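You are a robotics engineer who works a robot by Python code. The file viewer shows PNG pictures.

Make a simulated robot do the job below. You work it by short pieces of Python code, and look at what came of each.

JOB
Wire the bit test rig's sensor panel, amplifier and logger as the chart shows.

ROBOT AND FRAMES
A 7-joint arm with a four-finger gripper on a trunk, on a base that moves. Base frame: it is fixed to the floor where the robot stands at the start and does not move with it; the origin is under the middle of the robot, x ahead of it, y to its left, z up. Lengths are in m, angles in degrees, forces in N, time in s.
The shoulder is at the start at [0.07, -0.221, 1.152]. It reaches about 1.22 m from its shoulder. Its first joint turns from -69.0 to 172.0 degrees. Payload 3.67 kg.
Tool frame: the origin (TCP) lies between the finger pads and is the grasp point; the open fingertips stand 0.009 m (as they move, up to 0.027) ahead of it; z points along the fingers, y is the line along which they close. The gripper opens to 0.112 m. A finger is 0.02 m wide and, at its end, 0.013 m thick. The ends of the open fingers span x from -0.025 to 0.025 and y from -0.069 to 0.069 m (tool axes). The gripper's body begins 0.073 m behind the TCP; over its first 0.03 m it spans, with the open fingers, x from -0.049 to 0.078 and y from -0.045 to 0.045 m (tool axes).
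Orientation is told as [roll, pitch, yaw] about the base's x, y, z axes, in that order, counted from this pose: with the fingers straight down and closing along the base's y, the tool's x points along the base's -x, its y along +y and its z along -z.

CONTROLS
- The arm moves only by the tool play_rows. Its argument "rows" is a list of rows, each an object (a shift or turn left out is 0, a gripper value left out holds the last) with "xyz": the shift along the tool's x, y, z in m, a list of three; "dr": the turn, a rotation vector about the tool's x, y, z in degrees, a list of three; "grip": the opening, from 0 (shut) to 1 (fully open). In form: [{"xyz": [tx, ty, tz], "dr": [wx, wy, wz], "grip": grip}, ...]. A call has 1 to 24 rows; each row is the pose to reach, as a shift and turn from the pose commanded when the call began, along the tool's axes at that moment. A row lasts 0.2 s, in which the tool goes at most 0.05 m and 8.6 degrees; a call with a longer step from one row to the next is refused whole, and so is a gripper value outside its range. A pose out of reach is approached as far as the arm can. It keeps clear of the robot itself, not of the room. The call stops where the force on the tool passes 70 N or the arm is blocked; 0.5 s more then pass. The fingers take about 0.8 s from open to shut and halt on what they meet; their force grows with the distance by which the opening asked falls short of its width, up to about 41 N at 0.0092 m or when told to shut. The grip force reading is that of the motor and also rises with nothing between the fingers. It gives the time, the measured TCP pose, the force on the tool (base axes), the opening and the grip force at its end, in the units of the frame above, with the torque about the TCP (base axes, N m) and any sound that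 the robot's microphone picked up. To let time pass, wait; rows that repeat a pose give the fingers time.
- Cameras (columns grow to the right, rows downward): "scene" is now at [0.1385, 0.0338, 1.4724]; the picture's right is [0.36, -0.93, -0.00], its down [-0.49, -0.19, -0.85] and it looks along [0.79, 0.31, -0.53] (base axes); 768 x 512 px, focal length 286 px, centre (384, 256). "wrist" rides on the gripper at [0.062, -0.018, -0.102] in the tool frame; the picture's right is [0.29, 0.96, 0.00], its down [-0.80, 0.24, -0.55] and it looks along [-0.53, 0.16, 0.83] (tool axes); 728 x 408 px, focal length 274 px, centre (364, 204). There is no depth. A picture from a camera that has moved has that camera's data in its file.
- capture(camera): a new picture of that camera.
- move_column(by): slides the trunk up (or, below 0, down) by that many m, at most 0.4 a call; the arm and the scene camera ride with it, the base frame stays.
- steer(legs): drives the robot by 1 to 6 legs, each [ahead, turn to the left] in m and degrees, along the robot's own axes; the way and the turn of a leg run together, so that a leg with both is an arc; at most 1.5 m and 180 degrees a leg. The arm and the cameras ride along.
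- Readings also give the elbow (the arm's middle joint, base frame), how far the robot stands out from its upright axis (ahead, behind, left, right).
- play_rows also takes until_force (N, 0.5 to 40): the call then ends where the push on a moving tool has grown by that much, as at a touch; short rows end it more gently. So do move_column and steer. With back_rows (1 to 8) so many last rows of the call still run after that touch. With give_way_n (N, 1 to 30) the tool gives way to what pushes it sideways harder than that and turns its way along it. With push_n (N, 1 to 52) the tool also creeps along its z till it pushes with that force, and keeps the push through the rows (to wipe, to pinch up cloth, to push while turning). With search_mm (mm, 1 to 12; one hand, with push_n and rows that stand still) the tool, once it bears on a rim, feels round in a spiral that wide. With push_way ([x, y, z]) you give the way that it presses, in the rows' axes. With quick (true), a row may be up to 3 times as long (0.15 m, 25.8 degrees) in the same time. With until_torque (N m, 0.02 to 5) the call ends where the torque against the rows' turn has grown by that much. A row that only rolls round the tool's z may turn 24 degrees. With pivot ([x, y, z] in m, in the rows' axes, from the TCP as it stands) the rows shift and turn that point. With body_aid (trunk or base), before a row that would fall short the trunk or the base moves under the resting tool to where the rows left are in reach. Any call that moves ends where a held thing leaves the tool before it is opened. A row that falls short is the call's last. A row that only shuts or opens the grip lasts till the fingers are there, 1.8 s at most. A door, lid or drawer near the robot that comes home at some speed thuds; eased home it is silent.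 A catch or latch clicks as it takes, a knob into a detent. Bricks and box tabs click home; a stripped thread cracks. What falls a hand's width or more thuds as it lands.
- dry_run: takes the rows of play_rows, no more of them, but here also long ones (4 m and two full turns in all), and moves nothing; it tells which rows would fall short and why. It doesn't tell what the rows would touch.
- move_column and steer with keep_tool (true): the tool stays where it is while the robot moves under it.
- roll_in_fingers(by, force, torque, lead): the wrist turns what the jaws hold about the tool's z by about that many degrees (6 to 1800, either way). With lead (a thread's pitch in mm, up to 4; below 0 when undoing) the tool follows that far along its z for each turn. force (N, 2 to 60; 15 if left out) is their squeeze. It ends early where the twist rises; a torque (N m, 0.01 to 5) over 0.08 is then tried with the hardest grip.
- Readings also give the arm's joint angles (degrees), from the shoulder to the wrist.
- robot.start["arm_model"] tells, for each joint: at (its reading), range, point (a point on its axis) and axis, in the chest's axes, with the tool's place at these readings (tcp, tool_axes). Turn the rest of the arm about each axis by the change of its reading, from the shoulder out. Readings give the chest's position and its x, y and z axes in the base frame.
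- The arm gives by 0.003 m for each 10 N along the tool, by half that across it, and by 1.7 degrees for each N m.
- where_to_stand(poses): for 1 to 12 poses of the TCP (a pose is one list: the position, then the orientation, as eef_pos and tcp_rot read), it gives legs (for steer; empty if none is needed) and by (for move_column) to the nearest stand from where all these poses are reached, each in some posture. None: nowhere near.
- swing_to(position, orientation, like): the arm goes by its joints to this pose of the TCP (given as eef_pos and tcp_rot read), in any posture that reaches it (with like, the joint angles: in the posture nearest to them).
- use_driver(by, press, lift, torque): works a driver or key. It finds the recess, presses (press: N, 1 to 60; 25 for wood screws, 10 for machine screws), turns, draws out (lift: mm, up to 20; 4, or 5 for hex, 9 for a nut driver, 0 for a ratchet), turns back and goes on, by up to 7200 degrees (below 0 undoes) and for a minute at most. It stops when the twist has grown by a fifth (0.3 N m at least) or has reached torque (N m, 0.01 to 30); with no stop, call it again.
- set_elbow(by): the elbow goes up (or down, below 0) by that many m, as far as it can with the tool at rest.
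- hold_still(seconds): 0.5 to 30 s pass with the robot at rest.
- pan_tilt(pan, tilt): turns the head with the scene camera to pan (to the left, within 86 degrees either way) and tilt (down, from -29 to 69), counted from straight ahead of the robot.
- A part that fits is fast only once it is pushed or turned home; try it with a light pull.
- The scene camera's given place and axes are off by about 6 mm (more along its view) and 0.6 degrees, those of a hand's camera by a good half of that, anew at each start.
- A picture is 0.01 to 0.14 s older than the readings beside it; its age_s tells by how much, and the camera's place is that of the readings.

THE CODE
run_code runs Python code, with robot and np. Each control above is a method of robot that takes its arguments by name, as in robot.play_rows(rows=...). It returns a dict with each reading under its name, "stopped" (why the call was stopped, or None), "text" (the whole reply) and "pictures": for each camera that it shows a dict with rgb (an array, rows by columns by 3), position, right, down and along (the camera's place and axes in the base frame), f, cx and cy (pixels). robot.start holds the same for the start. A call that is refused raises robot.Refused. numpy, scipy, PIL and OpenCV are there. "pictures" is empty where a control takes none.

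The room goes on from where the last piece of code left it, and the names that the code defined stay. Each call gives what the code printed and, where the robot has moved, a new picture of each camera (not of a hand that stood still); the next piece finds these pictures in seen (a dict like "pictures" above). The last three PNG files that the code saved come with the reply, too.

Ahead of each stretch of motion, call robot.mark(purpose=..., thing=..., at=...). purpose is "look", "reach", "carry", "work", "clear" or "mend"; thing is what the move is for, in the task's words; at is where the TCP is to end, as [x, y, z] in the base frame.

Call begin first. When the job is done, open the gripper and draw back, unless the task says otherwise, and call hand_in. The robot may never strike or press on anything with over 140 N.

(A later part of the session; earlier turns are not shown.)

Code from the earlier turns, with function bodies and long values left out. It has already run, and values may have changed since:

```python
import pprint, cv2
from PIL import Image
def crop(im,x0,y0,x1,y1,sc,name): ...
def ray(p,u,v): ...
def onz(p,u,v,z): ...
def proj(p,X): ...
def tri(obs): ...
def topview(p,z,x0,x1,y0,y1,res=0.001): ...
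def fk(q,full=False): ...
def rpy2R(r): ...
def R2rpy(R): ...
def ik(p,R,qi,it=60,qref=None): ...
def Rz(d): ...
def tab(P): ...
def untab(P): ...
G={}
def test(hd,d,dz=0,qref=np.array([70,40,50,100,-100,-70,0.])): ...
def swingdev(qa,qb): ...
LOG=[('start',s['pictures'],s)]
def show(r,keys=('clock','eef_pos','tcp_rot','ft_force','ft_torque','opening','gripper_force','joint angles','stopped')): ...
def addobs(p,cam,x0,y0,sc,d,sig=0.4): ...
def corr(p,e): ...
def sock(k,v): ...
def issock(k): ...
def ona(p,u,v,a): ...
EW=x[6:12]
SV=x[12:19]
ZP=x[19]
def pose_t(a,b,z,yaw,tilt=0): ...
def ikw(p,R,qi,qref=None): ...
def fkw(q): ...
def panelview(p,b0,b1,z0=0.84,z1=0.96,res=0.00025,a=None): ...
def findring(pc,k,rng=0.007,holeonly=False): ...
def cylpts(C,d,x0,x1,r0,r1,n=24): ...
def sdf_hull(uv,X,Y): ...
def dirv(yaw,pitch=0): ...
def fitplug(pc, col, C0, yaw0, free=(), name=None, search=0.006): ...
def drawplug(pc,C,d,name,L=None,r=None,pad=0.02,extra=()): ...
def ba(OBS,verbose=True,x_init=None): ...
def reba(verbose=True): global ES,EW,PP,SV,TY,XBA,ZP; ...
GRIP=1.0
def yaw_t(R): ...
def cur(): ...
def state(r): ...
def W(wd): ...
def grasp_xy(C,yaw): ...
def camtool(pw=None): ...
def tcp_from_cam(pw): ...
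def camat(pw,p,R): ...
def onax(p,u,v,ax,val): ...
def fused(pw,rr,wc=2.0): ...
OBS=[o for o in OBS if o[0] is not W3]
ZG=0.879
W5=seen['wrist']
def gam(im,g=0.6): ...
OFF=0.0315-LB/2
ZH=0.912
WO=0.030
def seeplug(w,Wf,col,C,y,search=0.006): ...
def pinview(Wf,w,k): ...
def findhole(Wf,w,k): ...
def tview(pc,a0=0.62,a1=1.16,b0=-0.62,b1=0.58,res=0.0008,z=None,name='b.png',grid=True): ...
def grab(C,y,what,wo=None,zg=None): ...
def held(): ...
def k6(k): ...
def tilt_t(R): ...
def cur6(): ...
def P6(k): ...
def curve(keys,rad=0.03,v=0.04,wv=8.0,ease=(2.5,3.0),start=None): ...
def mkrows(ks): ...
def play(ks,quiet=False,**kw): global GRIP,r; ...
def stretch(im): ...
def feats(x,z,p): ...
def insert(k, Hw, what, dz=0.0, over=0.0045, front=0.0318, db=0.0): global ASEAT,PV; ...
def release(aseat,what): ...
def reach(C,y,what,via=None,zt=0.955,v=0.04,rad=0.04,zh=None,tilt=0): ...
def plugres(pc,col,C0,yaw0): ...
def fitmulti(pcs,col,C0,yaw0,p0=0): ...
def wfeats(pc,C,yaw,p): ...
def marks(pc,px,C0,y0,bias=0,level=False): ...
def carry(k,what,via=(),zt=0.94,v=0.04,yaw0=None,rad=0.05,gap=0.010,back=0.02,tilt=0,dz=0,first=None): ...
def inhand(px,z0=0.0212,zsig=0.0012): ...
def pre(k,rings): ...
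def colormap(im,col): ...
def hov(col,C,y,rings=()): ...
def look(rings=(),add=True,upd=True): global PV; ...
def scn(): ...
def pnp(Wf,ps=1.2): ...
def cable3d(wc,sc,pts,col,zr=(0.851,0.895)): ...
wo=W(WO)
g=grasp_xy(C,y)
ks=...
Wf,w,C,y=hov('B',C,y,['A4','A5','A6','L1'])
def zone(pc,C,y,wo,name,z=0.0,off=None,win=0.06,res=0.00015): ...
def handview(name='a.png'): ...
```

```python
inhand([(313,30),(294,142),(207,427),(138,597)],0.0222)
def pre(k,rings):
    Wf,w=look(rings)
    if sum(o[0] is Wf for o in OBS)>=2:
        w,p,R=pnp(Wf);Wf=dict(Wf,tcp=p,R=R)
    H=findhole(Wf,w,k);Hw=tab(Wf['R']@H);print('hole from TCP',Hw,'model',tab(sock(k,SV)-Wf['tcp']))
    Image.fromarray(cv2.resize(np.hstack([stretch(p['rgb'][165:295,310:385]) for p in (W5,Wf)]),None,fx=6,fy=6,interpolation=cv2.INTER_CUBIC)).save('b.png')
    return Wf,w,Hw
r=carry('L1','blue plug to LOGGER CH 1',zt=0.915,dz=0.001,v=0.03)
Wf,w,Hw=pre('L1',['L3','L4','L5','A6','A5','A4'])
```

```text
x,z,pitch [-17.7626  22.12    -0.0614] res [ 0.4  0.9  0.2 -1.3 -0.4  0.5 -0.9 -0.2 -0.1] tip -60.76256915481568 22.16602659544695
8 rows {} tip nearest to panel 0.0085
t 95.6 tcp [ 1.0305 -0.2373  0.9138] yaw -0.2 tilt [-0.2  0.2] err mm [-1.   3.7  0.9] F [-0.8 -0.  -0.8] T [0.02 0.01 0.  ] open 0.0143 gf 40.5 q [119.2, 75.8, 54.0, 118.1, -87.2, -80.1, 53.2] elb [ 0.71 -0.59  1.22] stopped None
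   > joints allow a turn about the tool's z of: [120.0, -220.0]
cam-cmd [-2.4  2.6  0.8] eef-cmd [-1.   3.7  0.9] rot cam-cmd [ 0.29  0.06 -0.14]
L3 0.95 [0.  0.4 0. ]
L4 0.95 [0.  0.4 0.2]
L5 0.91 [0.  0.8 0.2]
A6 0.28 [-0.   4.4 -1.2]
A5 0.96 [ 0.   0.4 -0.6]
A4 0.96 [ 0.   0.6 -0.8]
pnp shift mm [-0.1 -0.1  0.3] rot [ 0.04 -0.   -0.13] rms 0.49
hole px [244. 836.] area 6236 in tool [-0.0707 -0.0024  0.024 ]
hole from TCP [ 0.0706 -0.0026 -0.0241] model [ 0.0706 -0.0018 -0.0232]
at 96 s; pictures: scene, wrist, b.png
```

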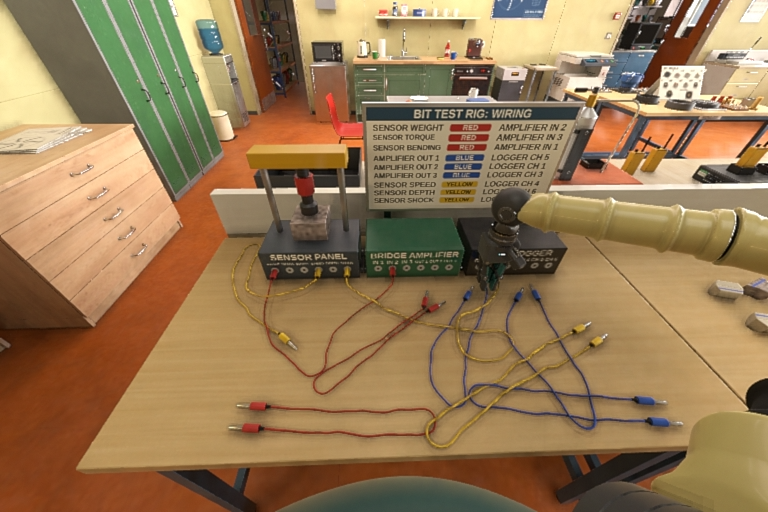

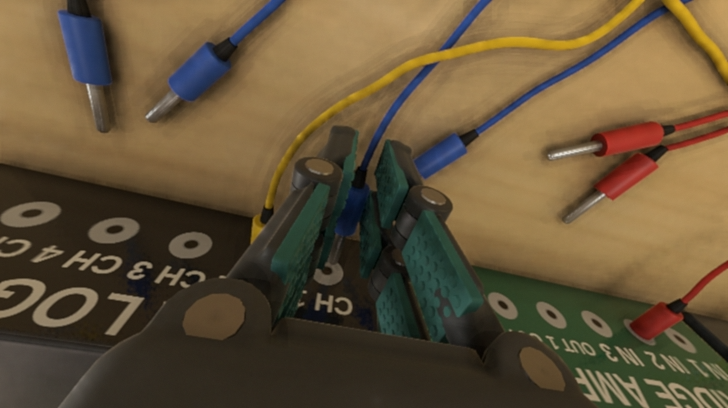

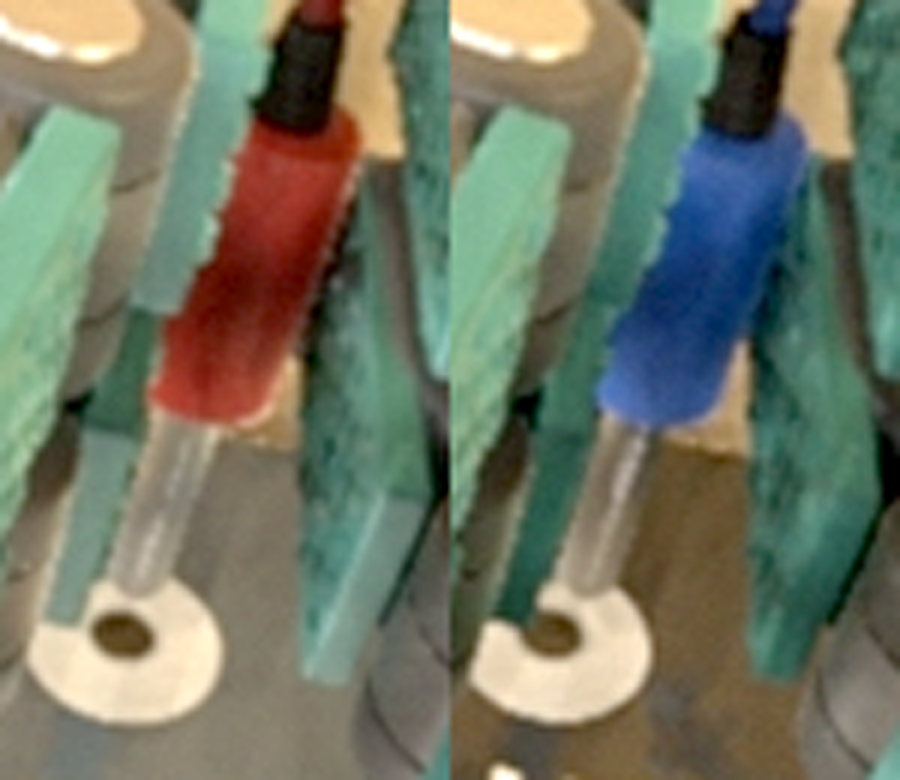

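```python
r=insert('L1',np.array([0.0706,-0.0016,-0.0232]),'push the blue plug into LOGGER CH 1',dz=-0.0008,front=0.0327,db=-0.0007)
tview(scn(),name='b.png')
for nm,col,c0_,y0 in [('B1a','B',(1.0166,-0.1907),-35),('R3a','R',(0.9956,-0.0686),-11),('R3b','R',(0.9734,-0.0838),-61)]:
    C_,y_,o=fitplug(corr(LOG[-2][1],EW),col,untab([*c0_,ZP]),y0,search=0.003);print(nm,tab(C_),y_);G[nm]=(C_,y_)
zone(corr(LOG[-2][1],EW),*G['R3a'],0.022,'c.png')
```

```text
t 98.5 tcp [ 1.0681 -0.2418  0.9142] yaw 0.3 tilt [-0.5 -0. ] err mm [-5.1  0.3  1.8] F [-14.5   4.5   2. ] T [0.12 0.19 0.1 ] open 0.0143 gf 41.1 q [118.5, 72.3, 53.5, 112.3, -85.2, -78.8, 49.6] elb [ 0.74 -0.58  1.23] stopped None
   > joints allow a turn about the tool's z of: [120.0, -220.0]
   > heard: snap
B1a [ 1.0211 -0.1925  0.8584] -2.2132539811421807
R3a [ 0.9956 -0.0686  0.8584] -18.26912961749293
R3b [ 0.9747 -0.0877  0.8584] -59.73485117370439
at 99 s; pictures: scene, wrist, a.png, b.png, c.png
```

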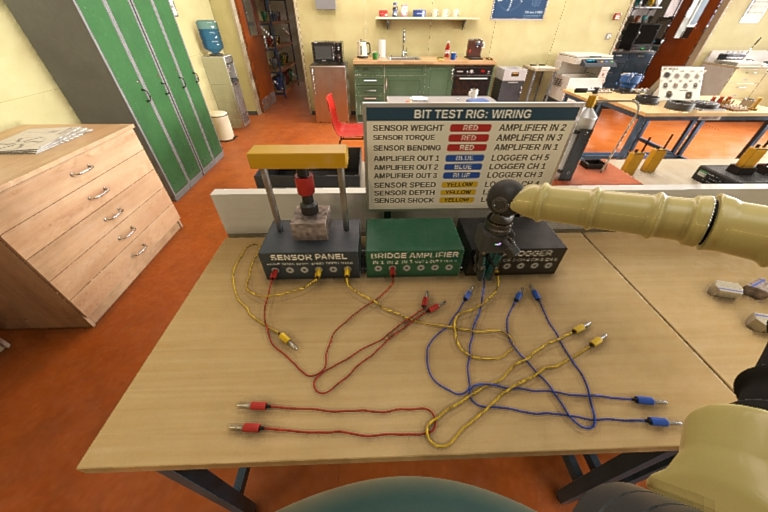

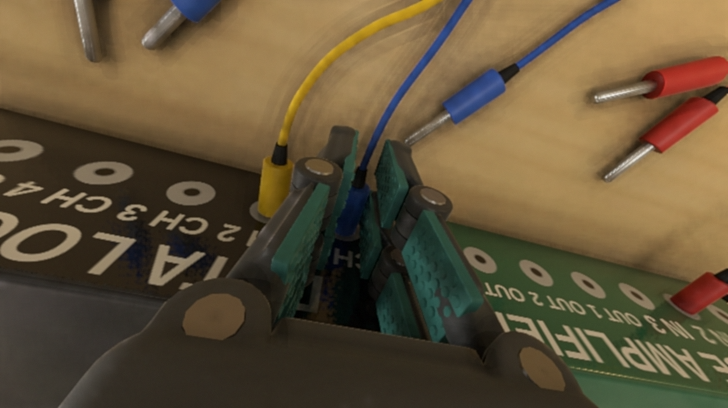

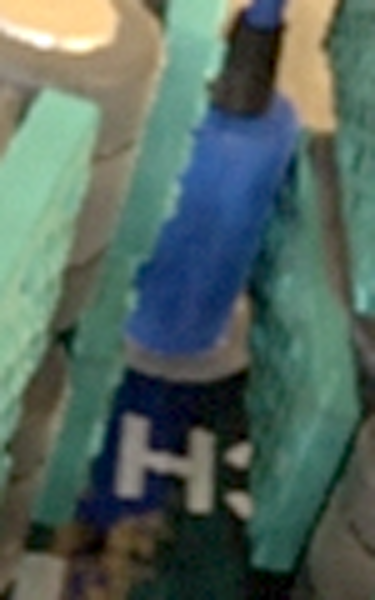

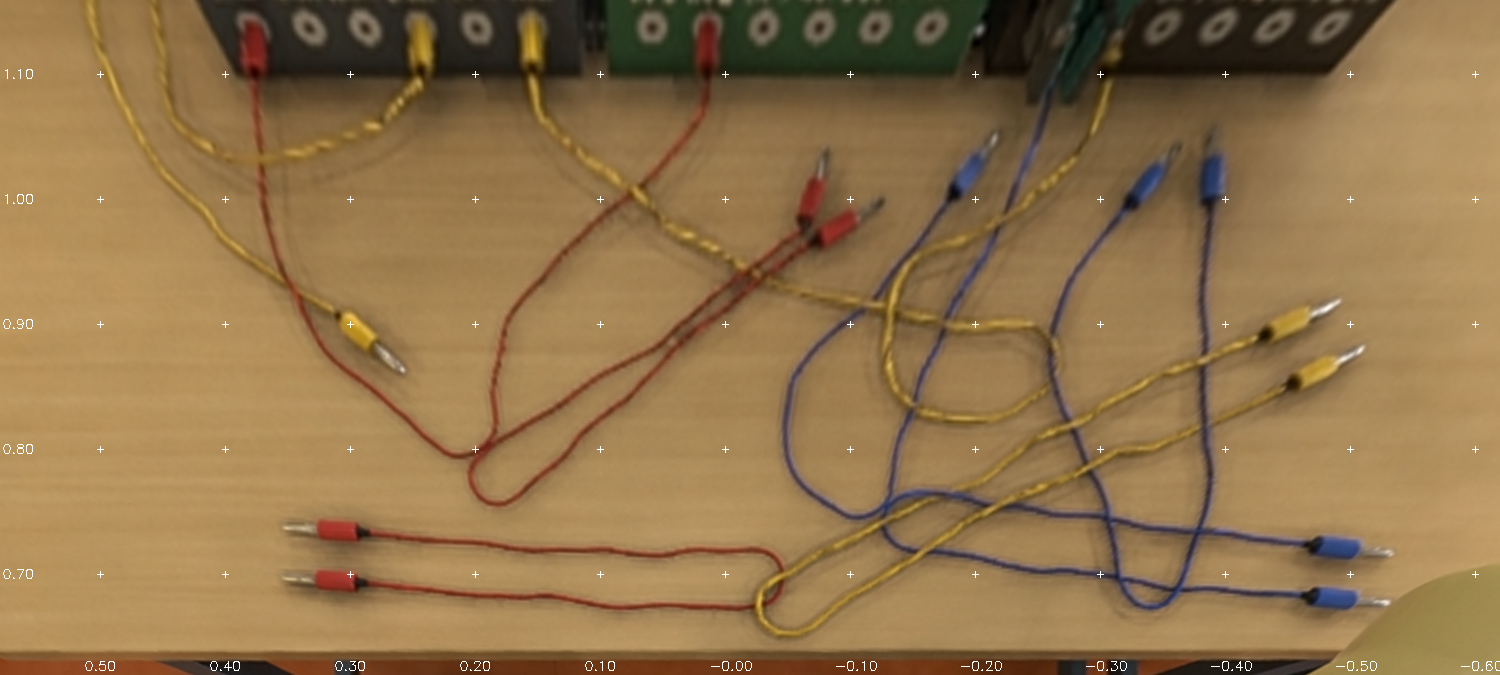

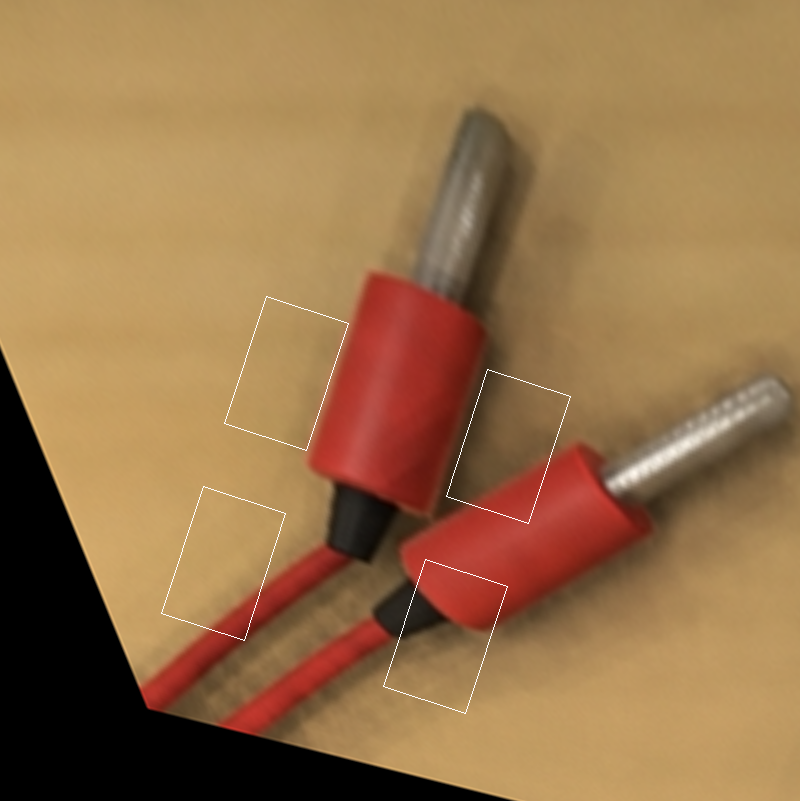

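```python
C,y=G['R3a']
release(ASEAT-0.0005,'blue plug in LOGGER CH 1')
r=reach(C+untab(dirv(y))*0.040,y,'second red lead, first plug')
Wf,w=look(['A3','A4','A5','A6']);C,y=seeplug(w,Wf,'R',C,y)
zone(w,C+untab(dirv(y))*0.040,y,0.024,'c.png',win=0.08,res=0.0002)
```

```text
8 rows {}
t 101.4 tcp [ 1.0182 -0.071   0.9095] yaw -18.0 tilt [-0.1  0.1] err mm [ 0.3  4.9 -2.5] F [-0.5  0.3 -0.2] T [-0.    0.02  0.  ] open 0.0304 gf 0.0 q [116.1, 57.7, 55.4, 120.3, -83.9, -72.8, 88.7] elb [ 0.83 -0.49  1.27] stopped None
   > joints allow a turn about the tool's z of: [80.0, -260.0]
cam-cmd [-1.5  3.5 -1.1] eef-cmd [ 0.3  4.9 -2.5] rot cam-cmd [ 0.02 -0.08  0.34]
A3 0.27 [ 0.   4.8 -4.6]
A4 0.96 [-0.  -2.2  0.4]
A5 0.96 [ 0.  -2.   0.4]
A6 0.16 [-0. -7.  2.]
a.png x0,y0,sc 297 38 3
plug [ 0.9964 -0.0688  0.8584] -18.0 shift mm [ 0.7 -0.3  0. ] in tool [ 0.0214 -0.0026  0.0524]
at 101 s; pictures: scene, wrist, a.png, c.png
```

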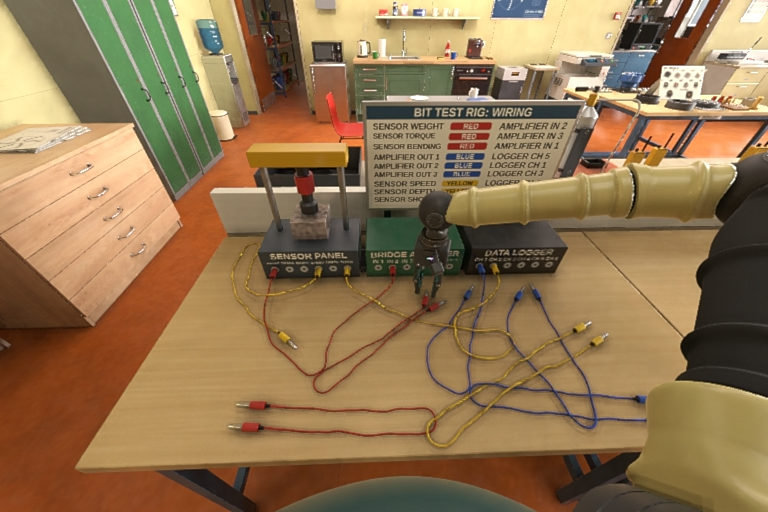

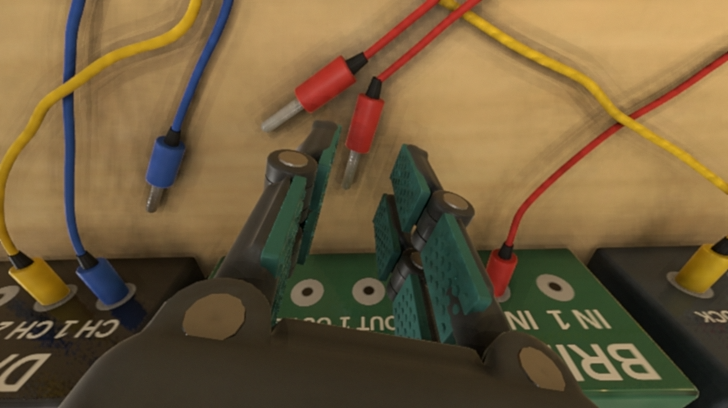

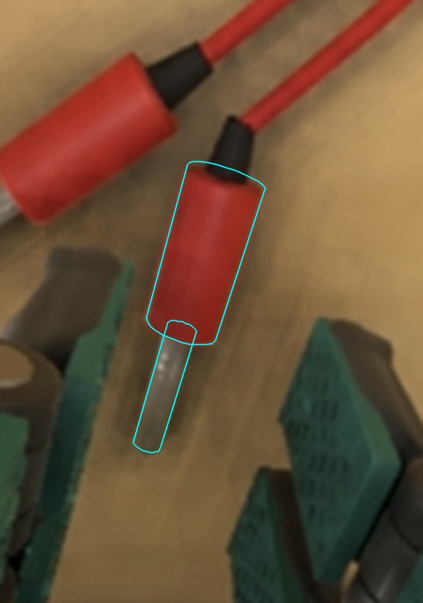

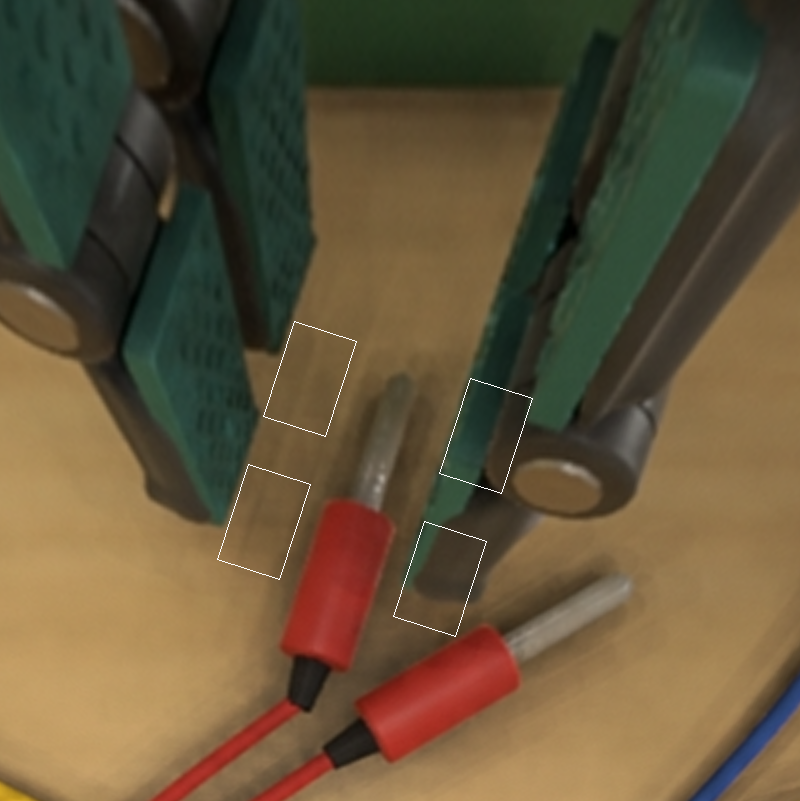

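```python
g=grasp_xy(C,y);g0=g+dirv(y)[:2]*0.041;wo=W(0.024)
ks=curve([[g0[0],g0[1],0.902,y,wo],[g0[0],g0[1],ZG+0.002,y,wo],[g[0],g[1],ZG+0.001,y,wo]],rad=[0.005,0.008],v=0.012,ease=(1.5,2))
print(np.array(ks))
robot.mark(purpose='reach',thing='second red lead, first plug',at=[float(v) for v in untab([g[0],g[1],ZG])])
r=play(ks)
Wf,w=look([]);C,y=seeplug(w,Wf,'R',C,y)
handview('b.png')
```

```text
[[  1.0184  -0.075    0.9077 -18.1659   0.2482   0.    ]
 [  1.0198  -0.0771   0.8973 -17.9875   0.2143   0.    ]
 [  1.0195  -0.077    0.8864 -17.9873   0.2143   0.    ]
 [  1.0118  -0.0745   0.8808 -17.9873   0.2143   0.    ]
 [  1.0014  -0.0711   0.8805 -17.9873   0.2143   0.    ]
 [  0.9911  -0.0678   0.8803 -17.9873   0.2143   0.    ]
 [  0.9833  -0.0653   0.8801 -17.9873   0.2143   0.    ]
 [  0.9808  -0.0644   0.88   -17.9873   0.2143   0.    ]]
t 103.5 tcp [ 0.9798 -0.0642  0.8777] yaw -18.0 tilt [-0.1  0.1] err mm [-1.   0.2 -2.3] F [0.4 0.4 0. ] T [-0.02 -0.02  0.02] open 0.0246 gf 0.1 q [114.8, 57.9, 53.4, 124.9, -87.8, -70.2, 93.6] elb [ 0.83 -0.5   1.26] stopped None
   > joints allow a turn about the tool's z of: [80.0, -260.0]
cam-cmd [-0.5 -2.4 -1.6] eef-cmd [-1.   0.2 -2.3] rot cam-cmd [0.1  0.09 0.02]
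a.png x0,y0,sc 293 114 3
plug [ 0.9895 -0.0654  0.8584] -14.4 shift mm [-7.   4.1  0. ] in tool [-0.0088  0.0025  0.0205]
at 104 s; pictures: scene, wrist, a.png, b.png
```

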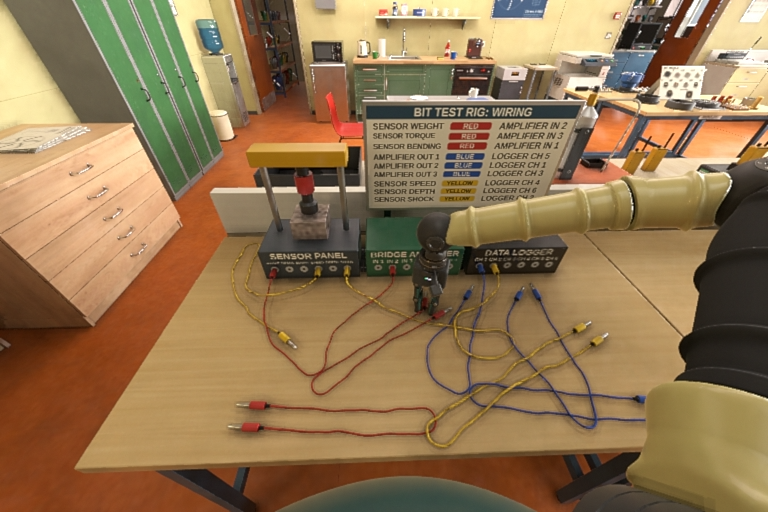

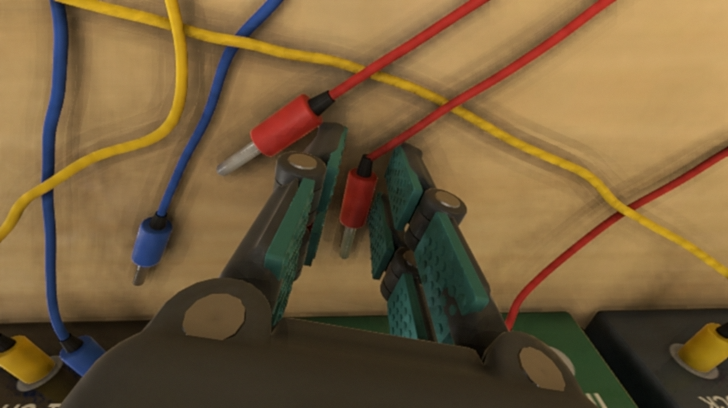

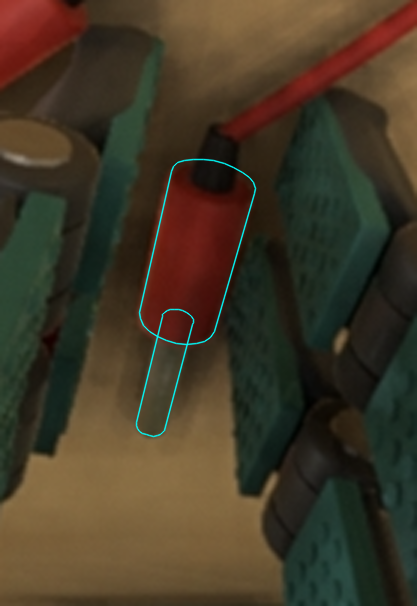

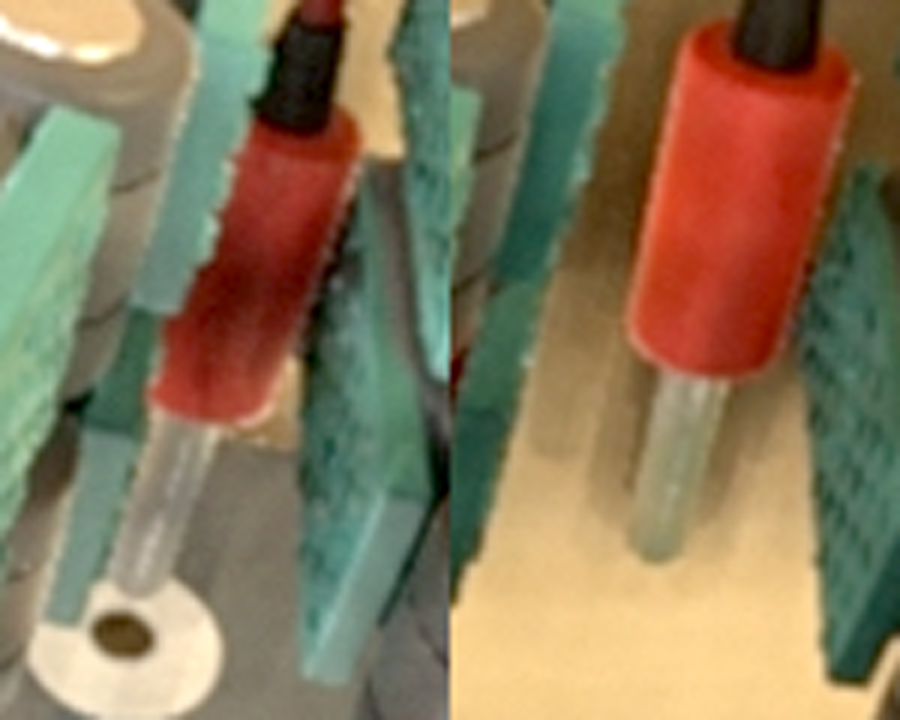

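```python
c0=cur6();g=grasp_xy(C,y);zg=ZG+0.0012
ks=[np.r_[c0[:2],c0[2]+0.007,c0[3:]],np.r_[c0[:2]*0.8+g*0.2,c0[2]+0.013,c0[3]*0.7+y*0.3,GRIP,0],np.r_[g,c0[2]+0.012,y,GRIP,0],np.r_[g,zg+0.004,y,W(0.022),0],np.r_[g,zg,y,W(0.022),0],np.r_[g,zg,y,W(0.022),0],np.r_[g,zg,y,0,0]]
r=play(ks);handview()
```

```text
t 105.4 tcp [ 0.9721 -0.0617  0.8812] yaw -14.4 tilt [-0.   0.2] err mm [-1.5 -0.7  1. ] F [0.3 0.2 0.5] T [-0.03 -0.01  0.01] open 0.0146 gf 40.9 q [114.6, 58.1, 54.0, 126.0, -87.9, -70.5, 91.0] elb [ 0.83 -0.49  1.26] stopped None
   > mean force: [-0.25, 0.09, 1.04]
   > joints allow a turn about the tool's z of: [80.0, -260.0]
at 105 s; pictures: scene, wrist, a.png
```

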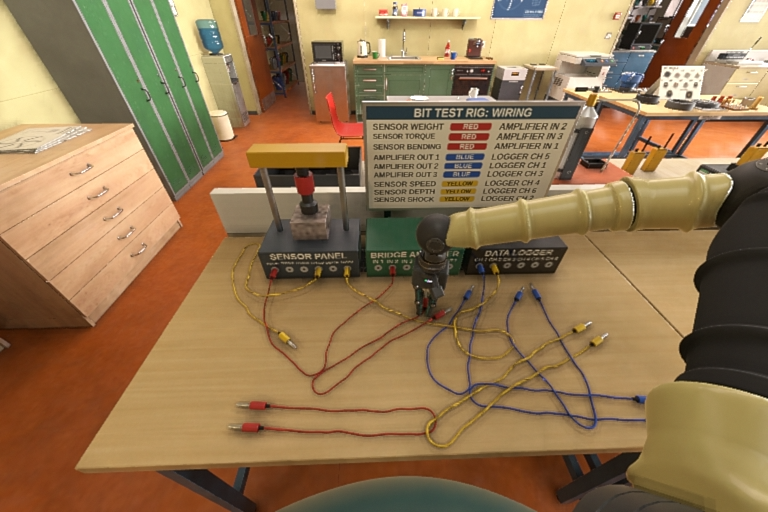

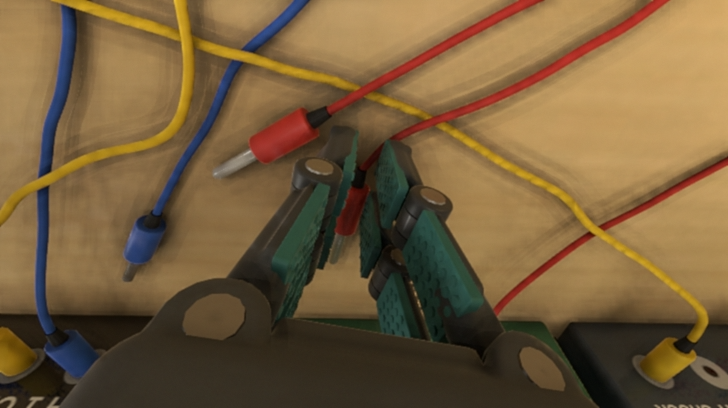

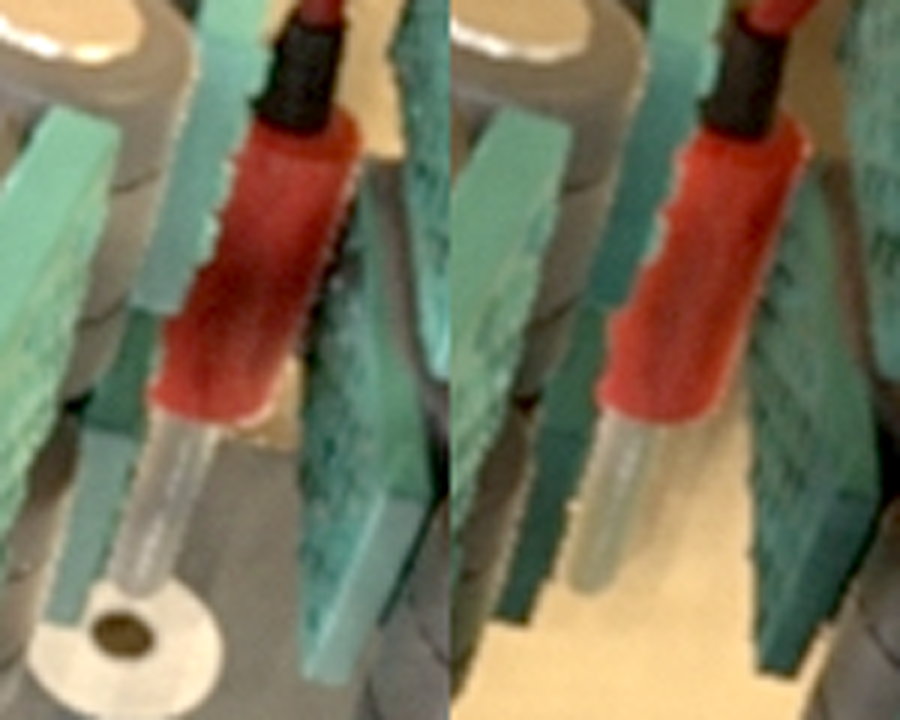

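```python
inhand([(313,30),(294,141),(207,425),(137,596)],0.0222)
r=carry('A3','red plug to AMPLIFIER IN 3',zt=0.915,dz=0.0005,v=0.03)
Wf,w,Hw=pre('A3',['A5','A6','A1','L1','S5'])
```

```text
x,z,pitch [-17.8573  22.4038  -0.0548] res [ 0.3  0.7  0.2 -1.2 -0.4  0.8 -0.6 -0.3  0.2] tip -60.8572586906701 22.444918942462778
6 rows {} tip nearest to panel 0.0085
t 107.1 tcp [ 1.0329 -0.025   0.9141] yaw 0.2 tilt [-0.1 -0.1] err mm [ 1.5 -0.2  1.7] F [-0.5  0.3  0. ] T [ 0.04 -0.02 -0.02] open 0.0146 gf 40.6 q [114.5, 51.8, 57.4, 117.1, -82.0, -72.2, 72.7] elb [ 0.86 -0.45  1.28] stopped None
   > joints allow a turn about the tool's z of: [100.0, -240.0]
cam-cmd [0.6 0.8 3.3] eef-cmd [ 1.5 -0.2  1.7] rot cam-cmd [-0.06  0.09  0.06]
A5 0.96 [ 0.  -0.2 -1.6]
A6 0.96 [ 0.  -0.4 -1.6]
A1 0.23 [0.  7.  0.2]
L1 3.4028234663852886e+38 [-0.   6.4  1.2]
S5 0.94 [-0.   1.4 -1.4]
pnp shift mm [-1.2  2.7  2.1] rot [-0.52 -0.02 -0.83] rms 4.18
hole px [252. 808.] area 6561 in tool [-0.0702 -0.0021  0.0268]
hole from TCP [ 0.0701 -0.0033 -0.0268] model [ 0.0701 -0.0028 -0.0254]
at 107 s; pictures: scene, wrist, b.png
```

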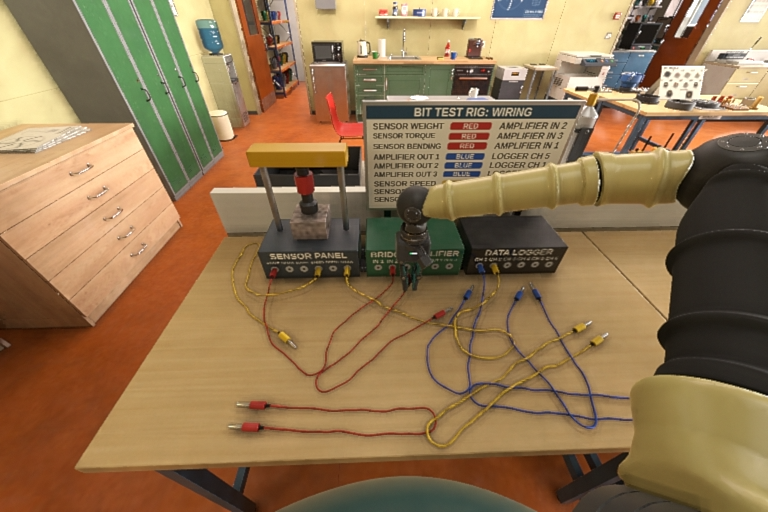

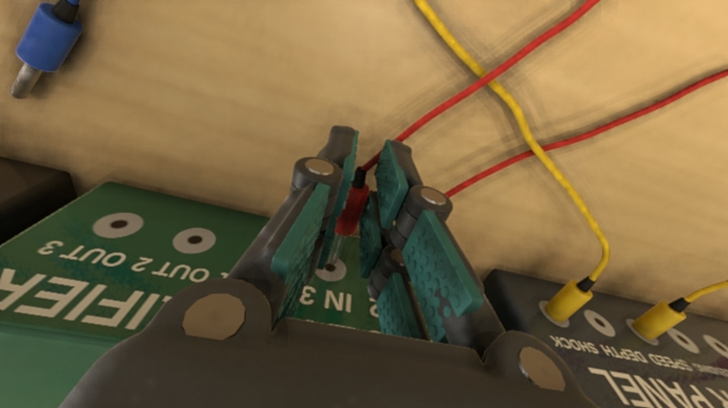

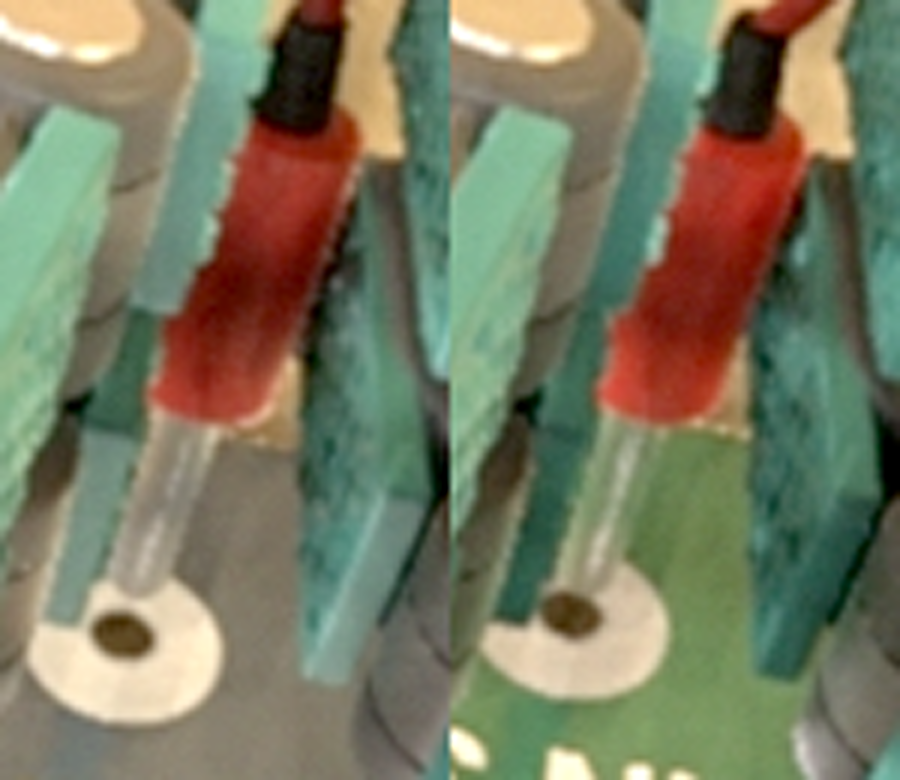

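```python
Wf0=LOG[-1][1]
OBS=[o for o in OBS if not(o[0] is Wf0 and o[2]=='L1')]
_fr=findring
def findring(pc,k,rng=0.007,holeonly=False):
    uv,sc_,d=_fr(pc,k,rng,holeonly);H_,W_=pc['rgb'].shape[:2]
    if not(0<sc_<1.001) or np.abs(d).max()>0.0055 or not(5<uv[0]<W_-5 and 5<uv[1]<H_-5):sc_=0.
    return uv,sc_,d
w,p,R=pnp(Wf0);Wf=dict(Wf0,tcp=p,R=R)
def holeat(px):
    P=untab(ona(w,310+px[0]/6,165+px[1]/6,SV[0]));Hw=tab(P-Wf['tcp']);print('picked hole from TCP',Hw);return Hw
print(tab(sock('A3',SV)-p));Hw=holeat((121,614))
```

```text
pnp shift mm [ 0.7 -0.2  0.8] rot [-0.03 -0.01  0.01] rms 0.28
[ 0.0682  0.     -0.0241]
picked hole from TCP [ 0.0682  0.0003 -0.0245]
at 107 s; pictures: none, as the robot has not moved
```

```python
r=insert('A3',Hw,'push the red plug into AMPLIFIER IN 3',dz=-0.0018,front=0.0328,db=-0.0005)
tview(scn(),name='b.png')
```

```text
t 110.0 tcp [ 1.0678 -0.0247  0.9136] yaw 0.3 tilt [-0.1 -0.1] err mm [-3.9  0.2  2.2] F [-8.9  1.7  4.9] T [0.04 0.   0.05] open 0.0146 gf 40.6 q [113.6, 50.4, 57.8, 112.0, -80.6, -72.3, 68.8] elb [ 0.87 -0.44  1.28] stopped None
   > joints allow a turn about the tool's z of: [100.0, -240.0]
   > heard: snap
at 110 s; pictures: scene, wrist, a.png, b.png
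```

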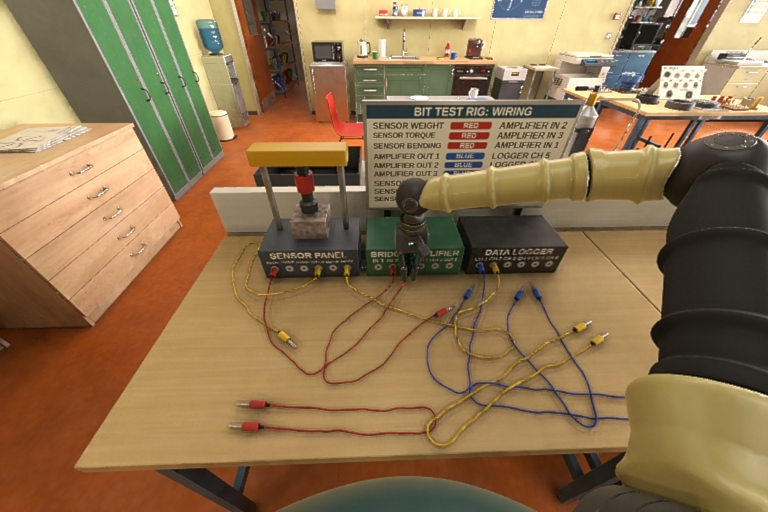

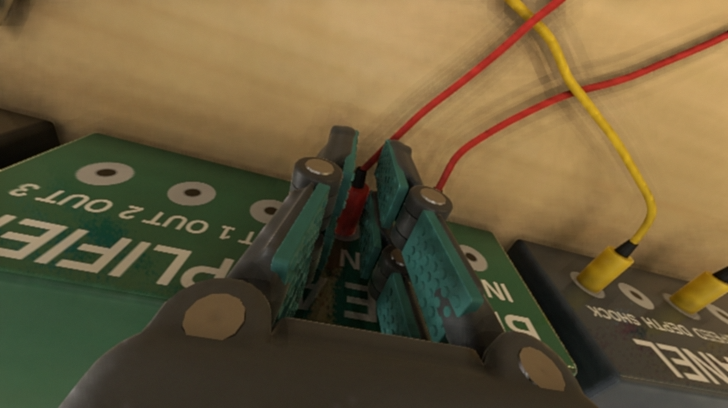

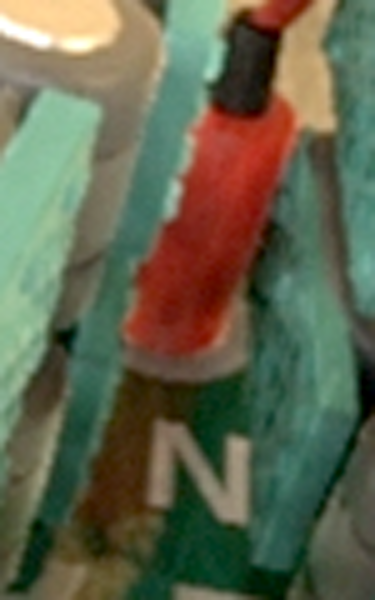

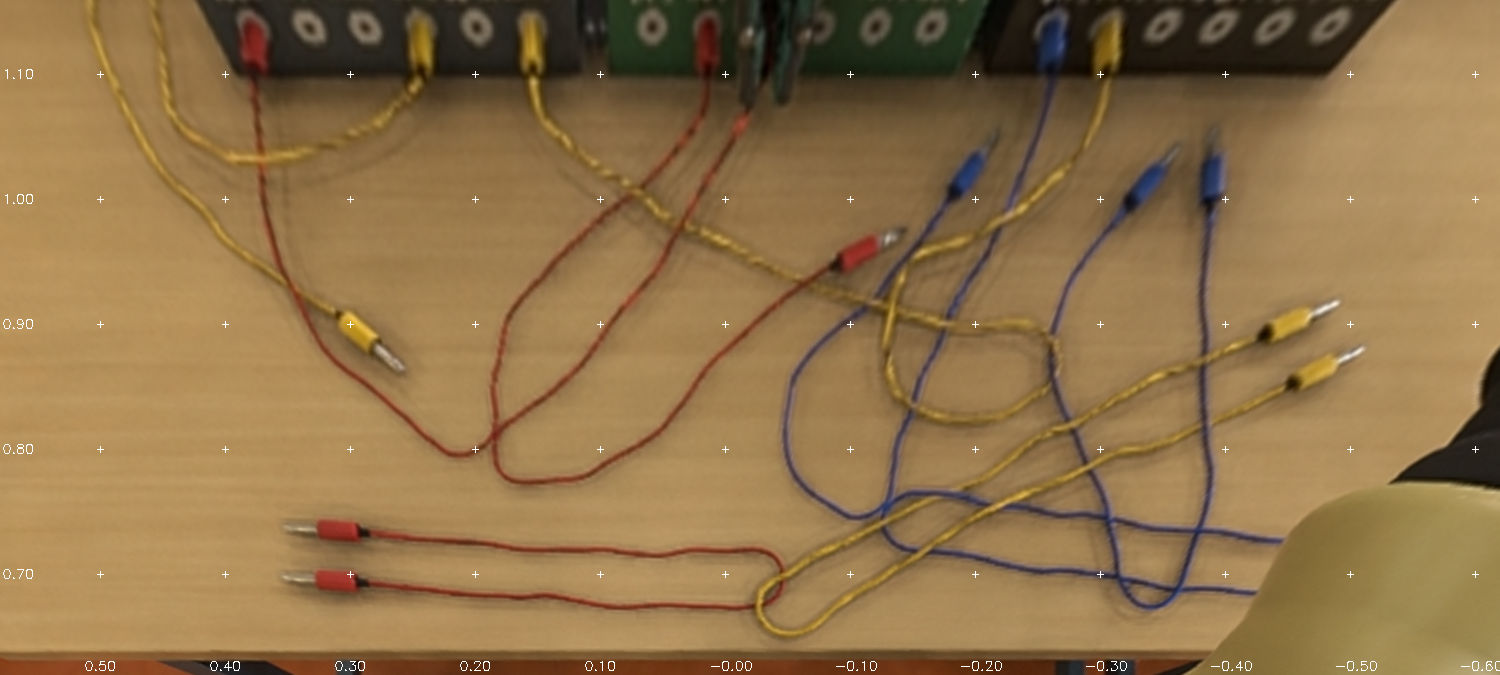

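```python
C=untab([0.955,-0.105,ZP]);y=-62
release(ASEAT-0.0005,'red plug in AMPLIFIER IN 3')
r=reach(C,y,'second red lead, second plug')
Wf,w,C,y=hov('R',C,y)
zone(w,C,y,0.026,'c.png')
```

```text
12 rows {}
t 113.7 tcp [ 0.9458 -0.0915  0.9108] yaw -62.0 tilt [-0.2 -0.1] err mm [-1.4 -1.1 -1.2] F [ 0.1 -0.   0.5] T [-0.01 -0.01 -0.02] open 0.0302 gf 0.0 q [121.1, 62.5, 51.0, 130.2, -86.1, -73.0, 137.5] elb [ 0.79 -0.53  1.27] stopped None
   > joints allow a turn about the tool's z of: [30.0, -310.0]
cam-cmd [-2.9 -2.  -0.3] eef-cmd [-1.4 -1.1 -1.2] rot cam-cmd [-0.13 -0.03  0.03]
a.png x0,y0,sc 297 108 4
plug [ 0.9555 -0.1028  0.8584] -62.4 shift mm [0.5 2.2 0. ] in tool [-0.0145  0.0033  0.0531]
at 114 s; pictures: scene, wrist, a.png, b.png, c.png
```

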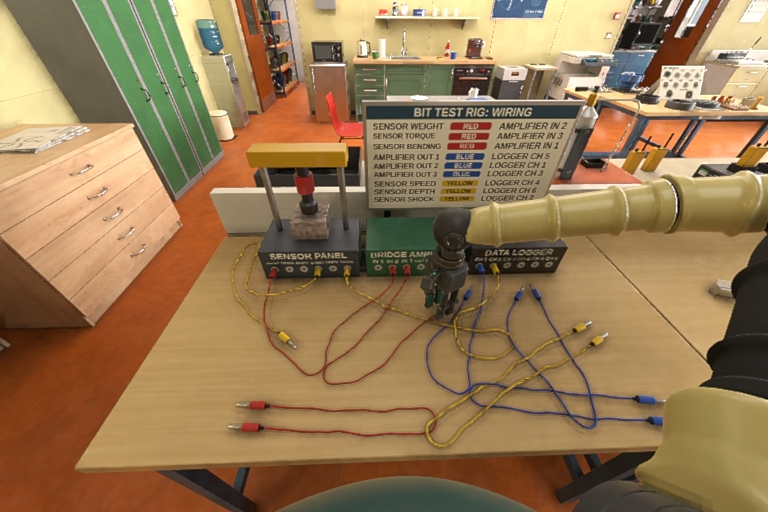

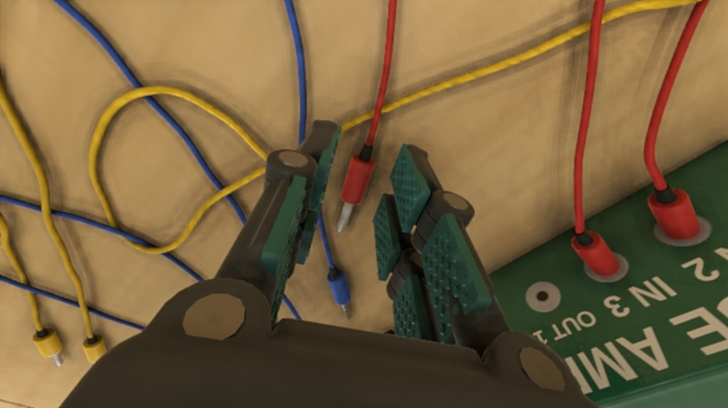

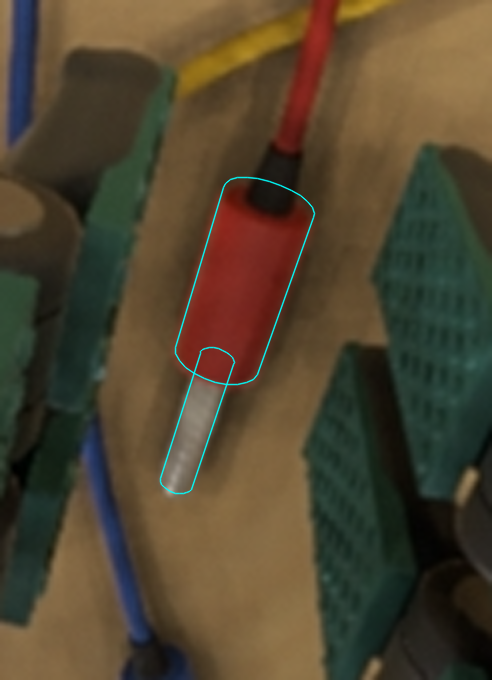

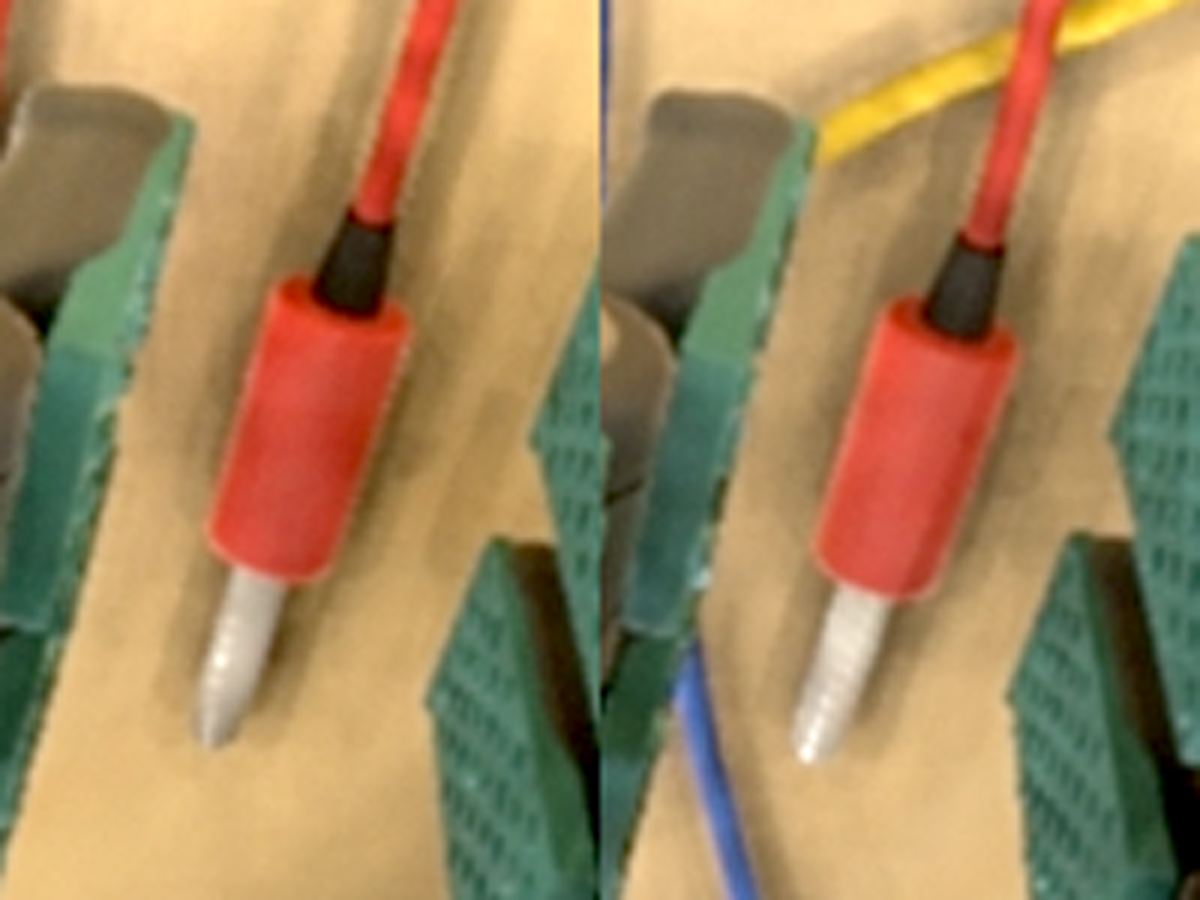

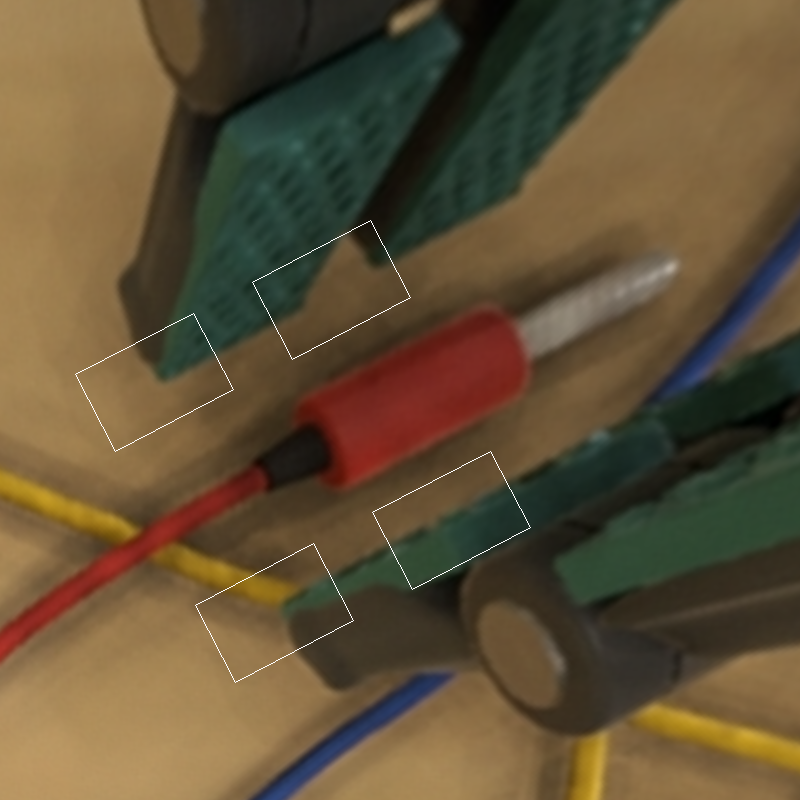

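```python
r=grab(C,y,'second red lead, second plug',wo=0.025,zg=ZG+0.0012)
handview()
if held():
    r=carry('S2','red plug to SENSOR TORQUE',via=[[0.975,0.10,0.945,-22]],zt=0.935,dz=0.0005,rad=0.08)
    Wf,w,Hw=pre('S2',['S5'])
```

```text
t 115.5 tcp [ 0.9476 -0.0888  0.8802] yaw -62.5 tilt [-0.4  0. ] err mm [-0.6 -0.9  0. ] F [-1.5 -1.3  2.7] T [-0.04  0.06  0.  ] open 0.0146 gf 40.3 q [118.0, 61.5, 50.2, 129.5, -88.8, -70.6, 138.8] elb [ 0.81 -0.52  1.26] stopped None
   > mean force: [-0.41, -1.08, 3.11]
   > joints allow a turn about the tool's z of: [30.0, -310.0]
15 rows {} tip nearest to panel 0.0085
t 119.0 tcp [1.0318 0.3169 0.9136] yaw 0.1 tilt [-0.1 -0.1] err mm [ 0.3 -0.7  1.2] F [ 0.   0.3 -0.6] T [0.02 0.04 0.  ] open 0.0146 gf 40.9 q [105.5, 15.6, 67.7, 94.1, -75.6, -71.7, 86.2] elb [ 0.97 -0.13  1.28] stopped None
   > joints allow a turn about the tool's z of: [90.0, -260.0]
cam-cmd [0.6 0.2 1.8] eef-cmd [ 0.3 -0.7  1.2] rot cam-cmd [-0.1  -0.01  0.21]
S5 0.95 [ 0.  -0.8 -0.6]
hole px [256. 829.] area 5554 in tool [-0.0693 -0.0016  0.0238]
hole from TCP [ 0.0693 -0.0015 -0.0238] model [ 0.0693  0.0002 -0.0227]
at 119 s; pictures: scene, wrist, a.png, b.png
```

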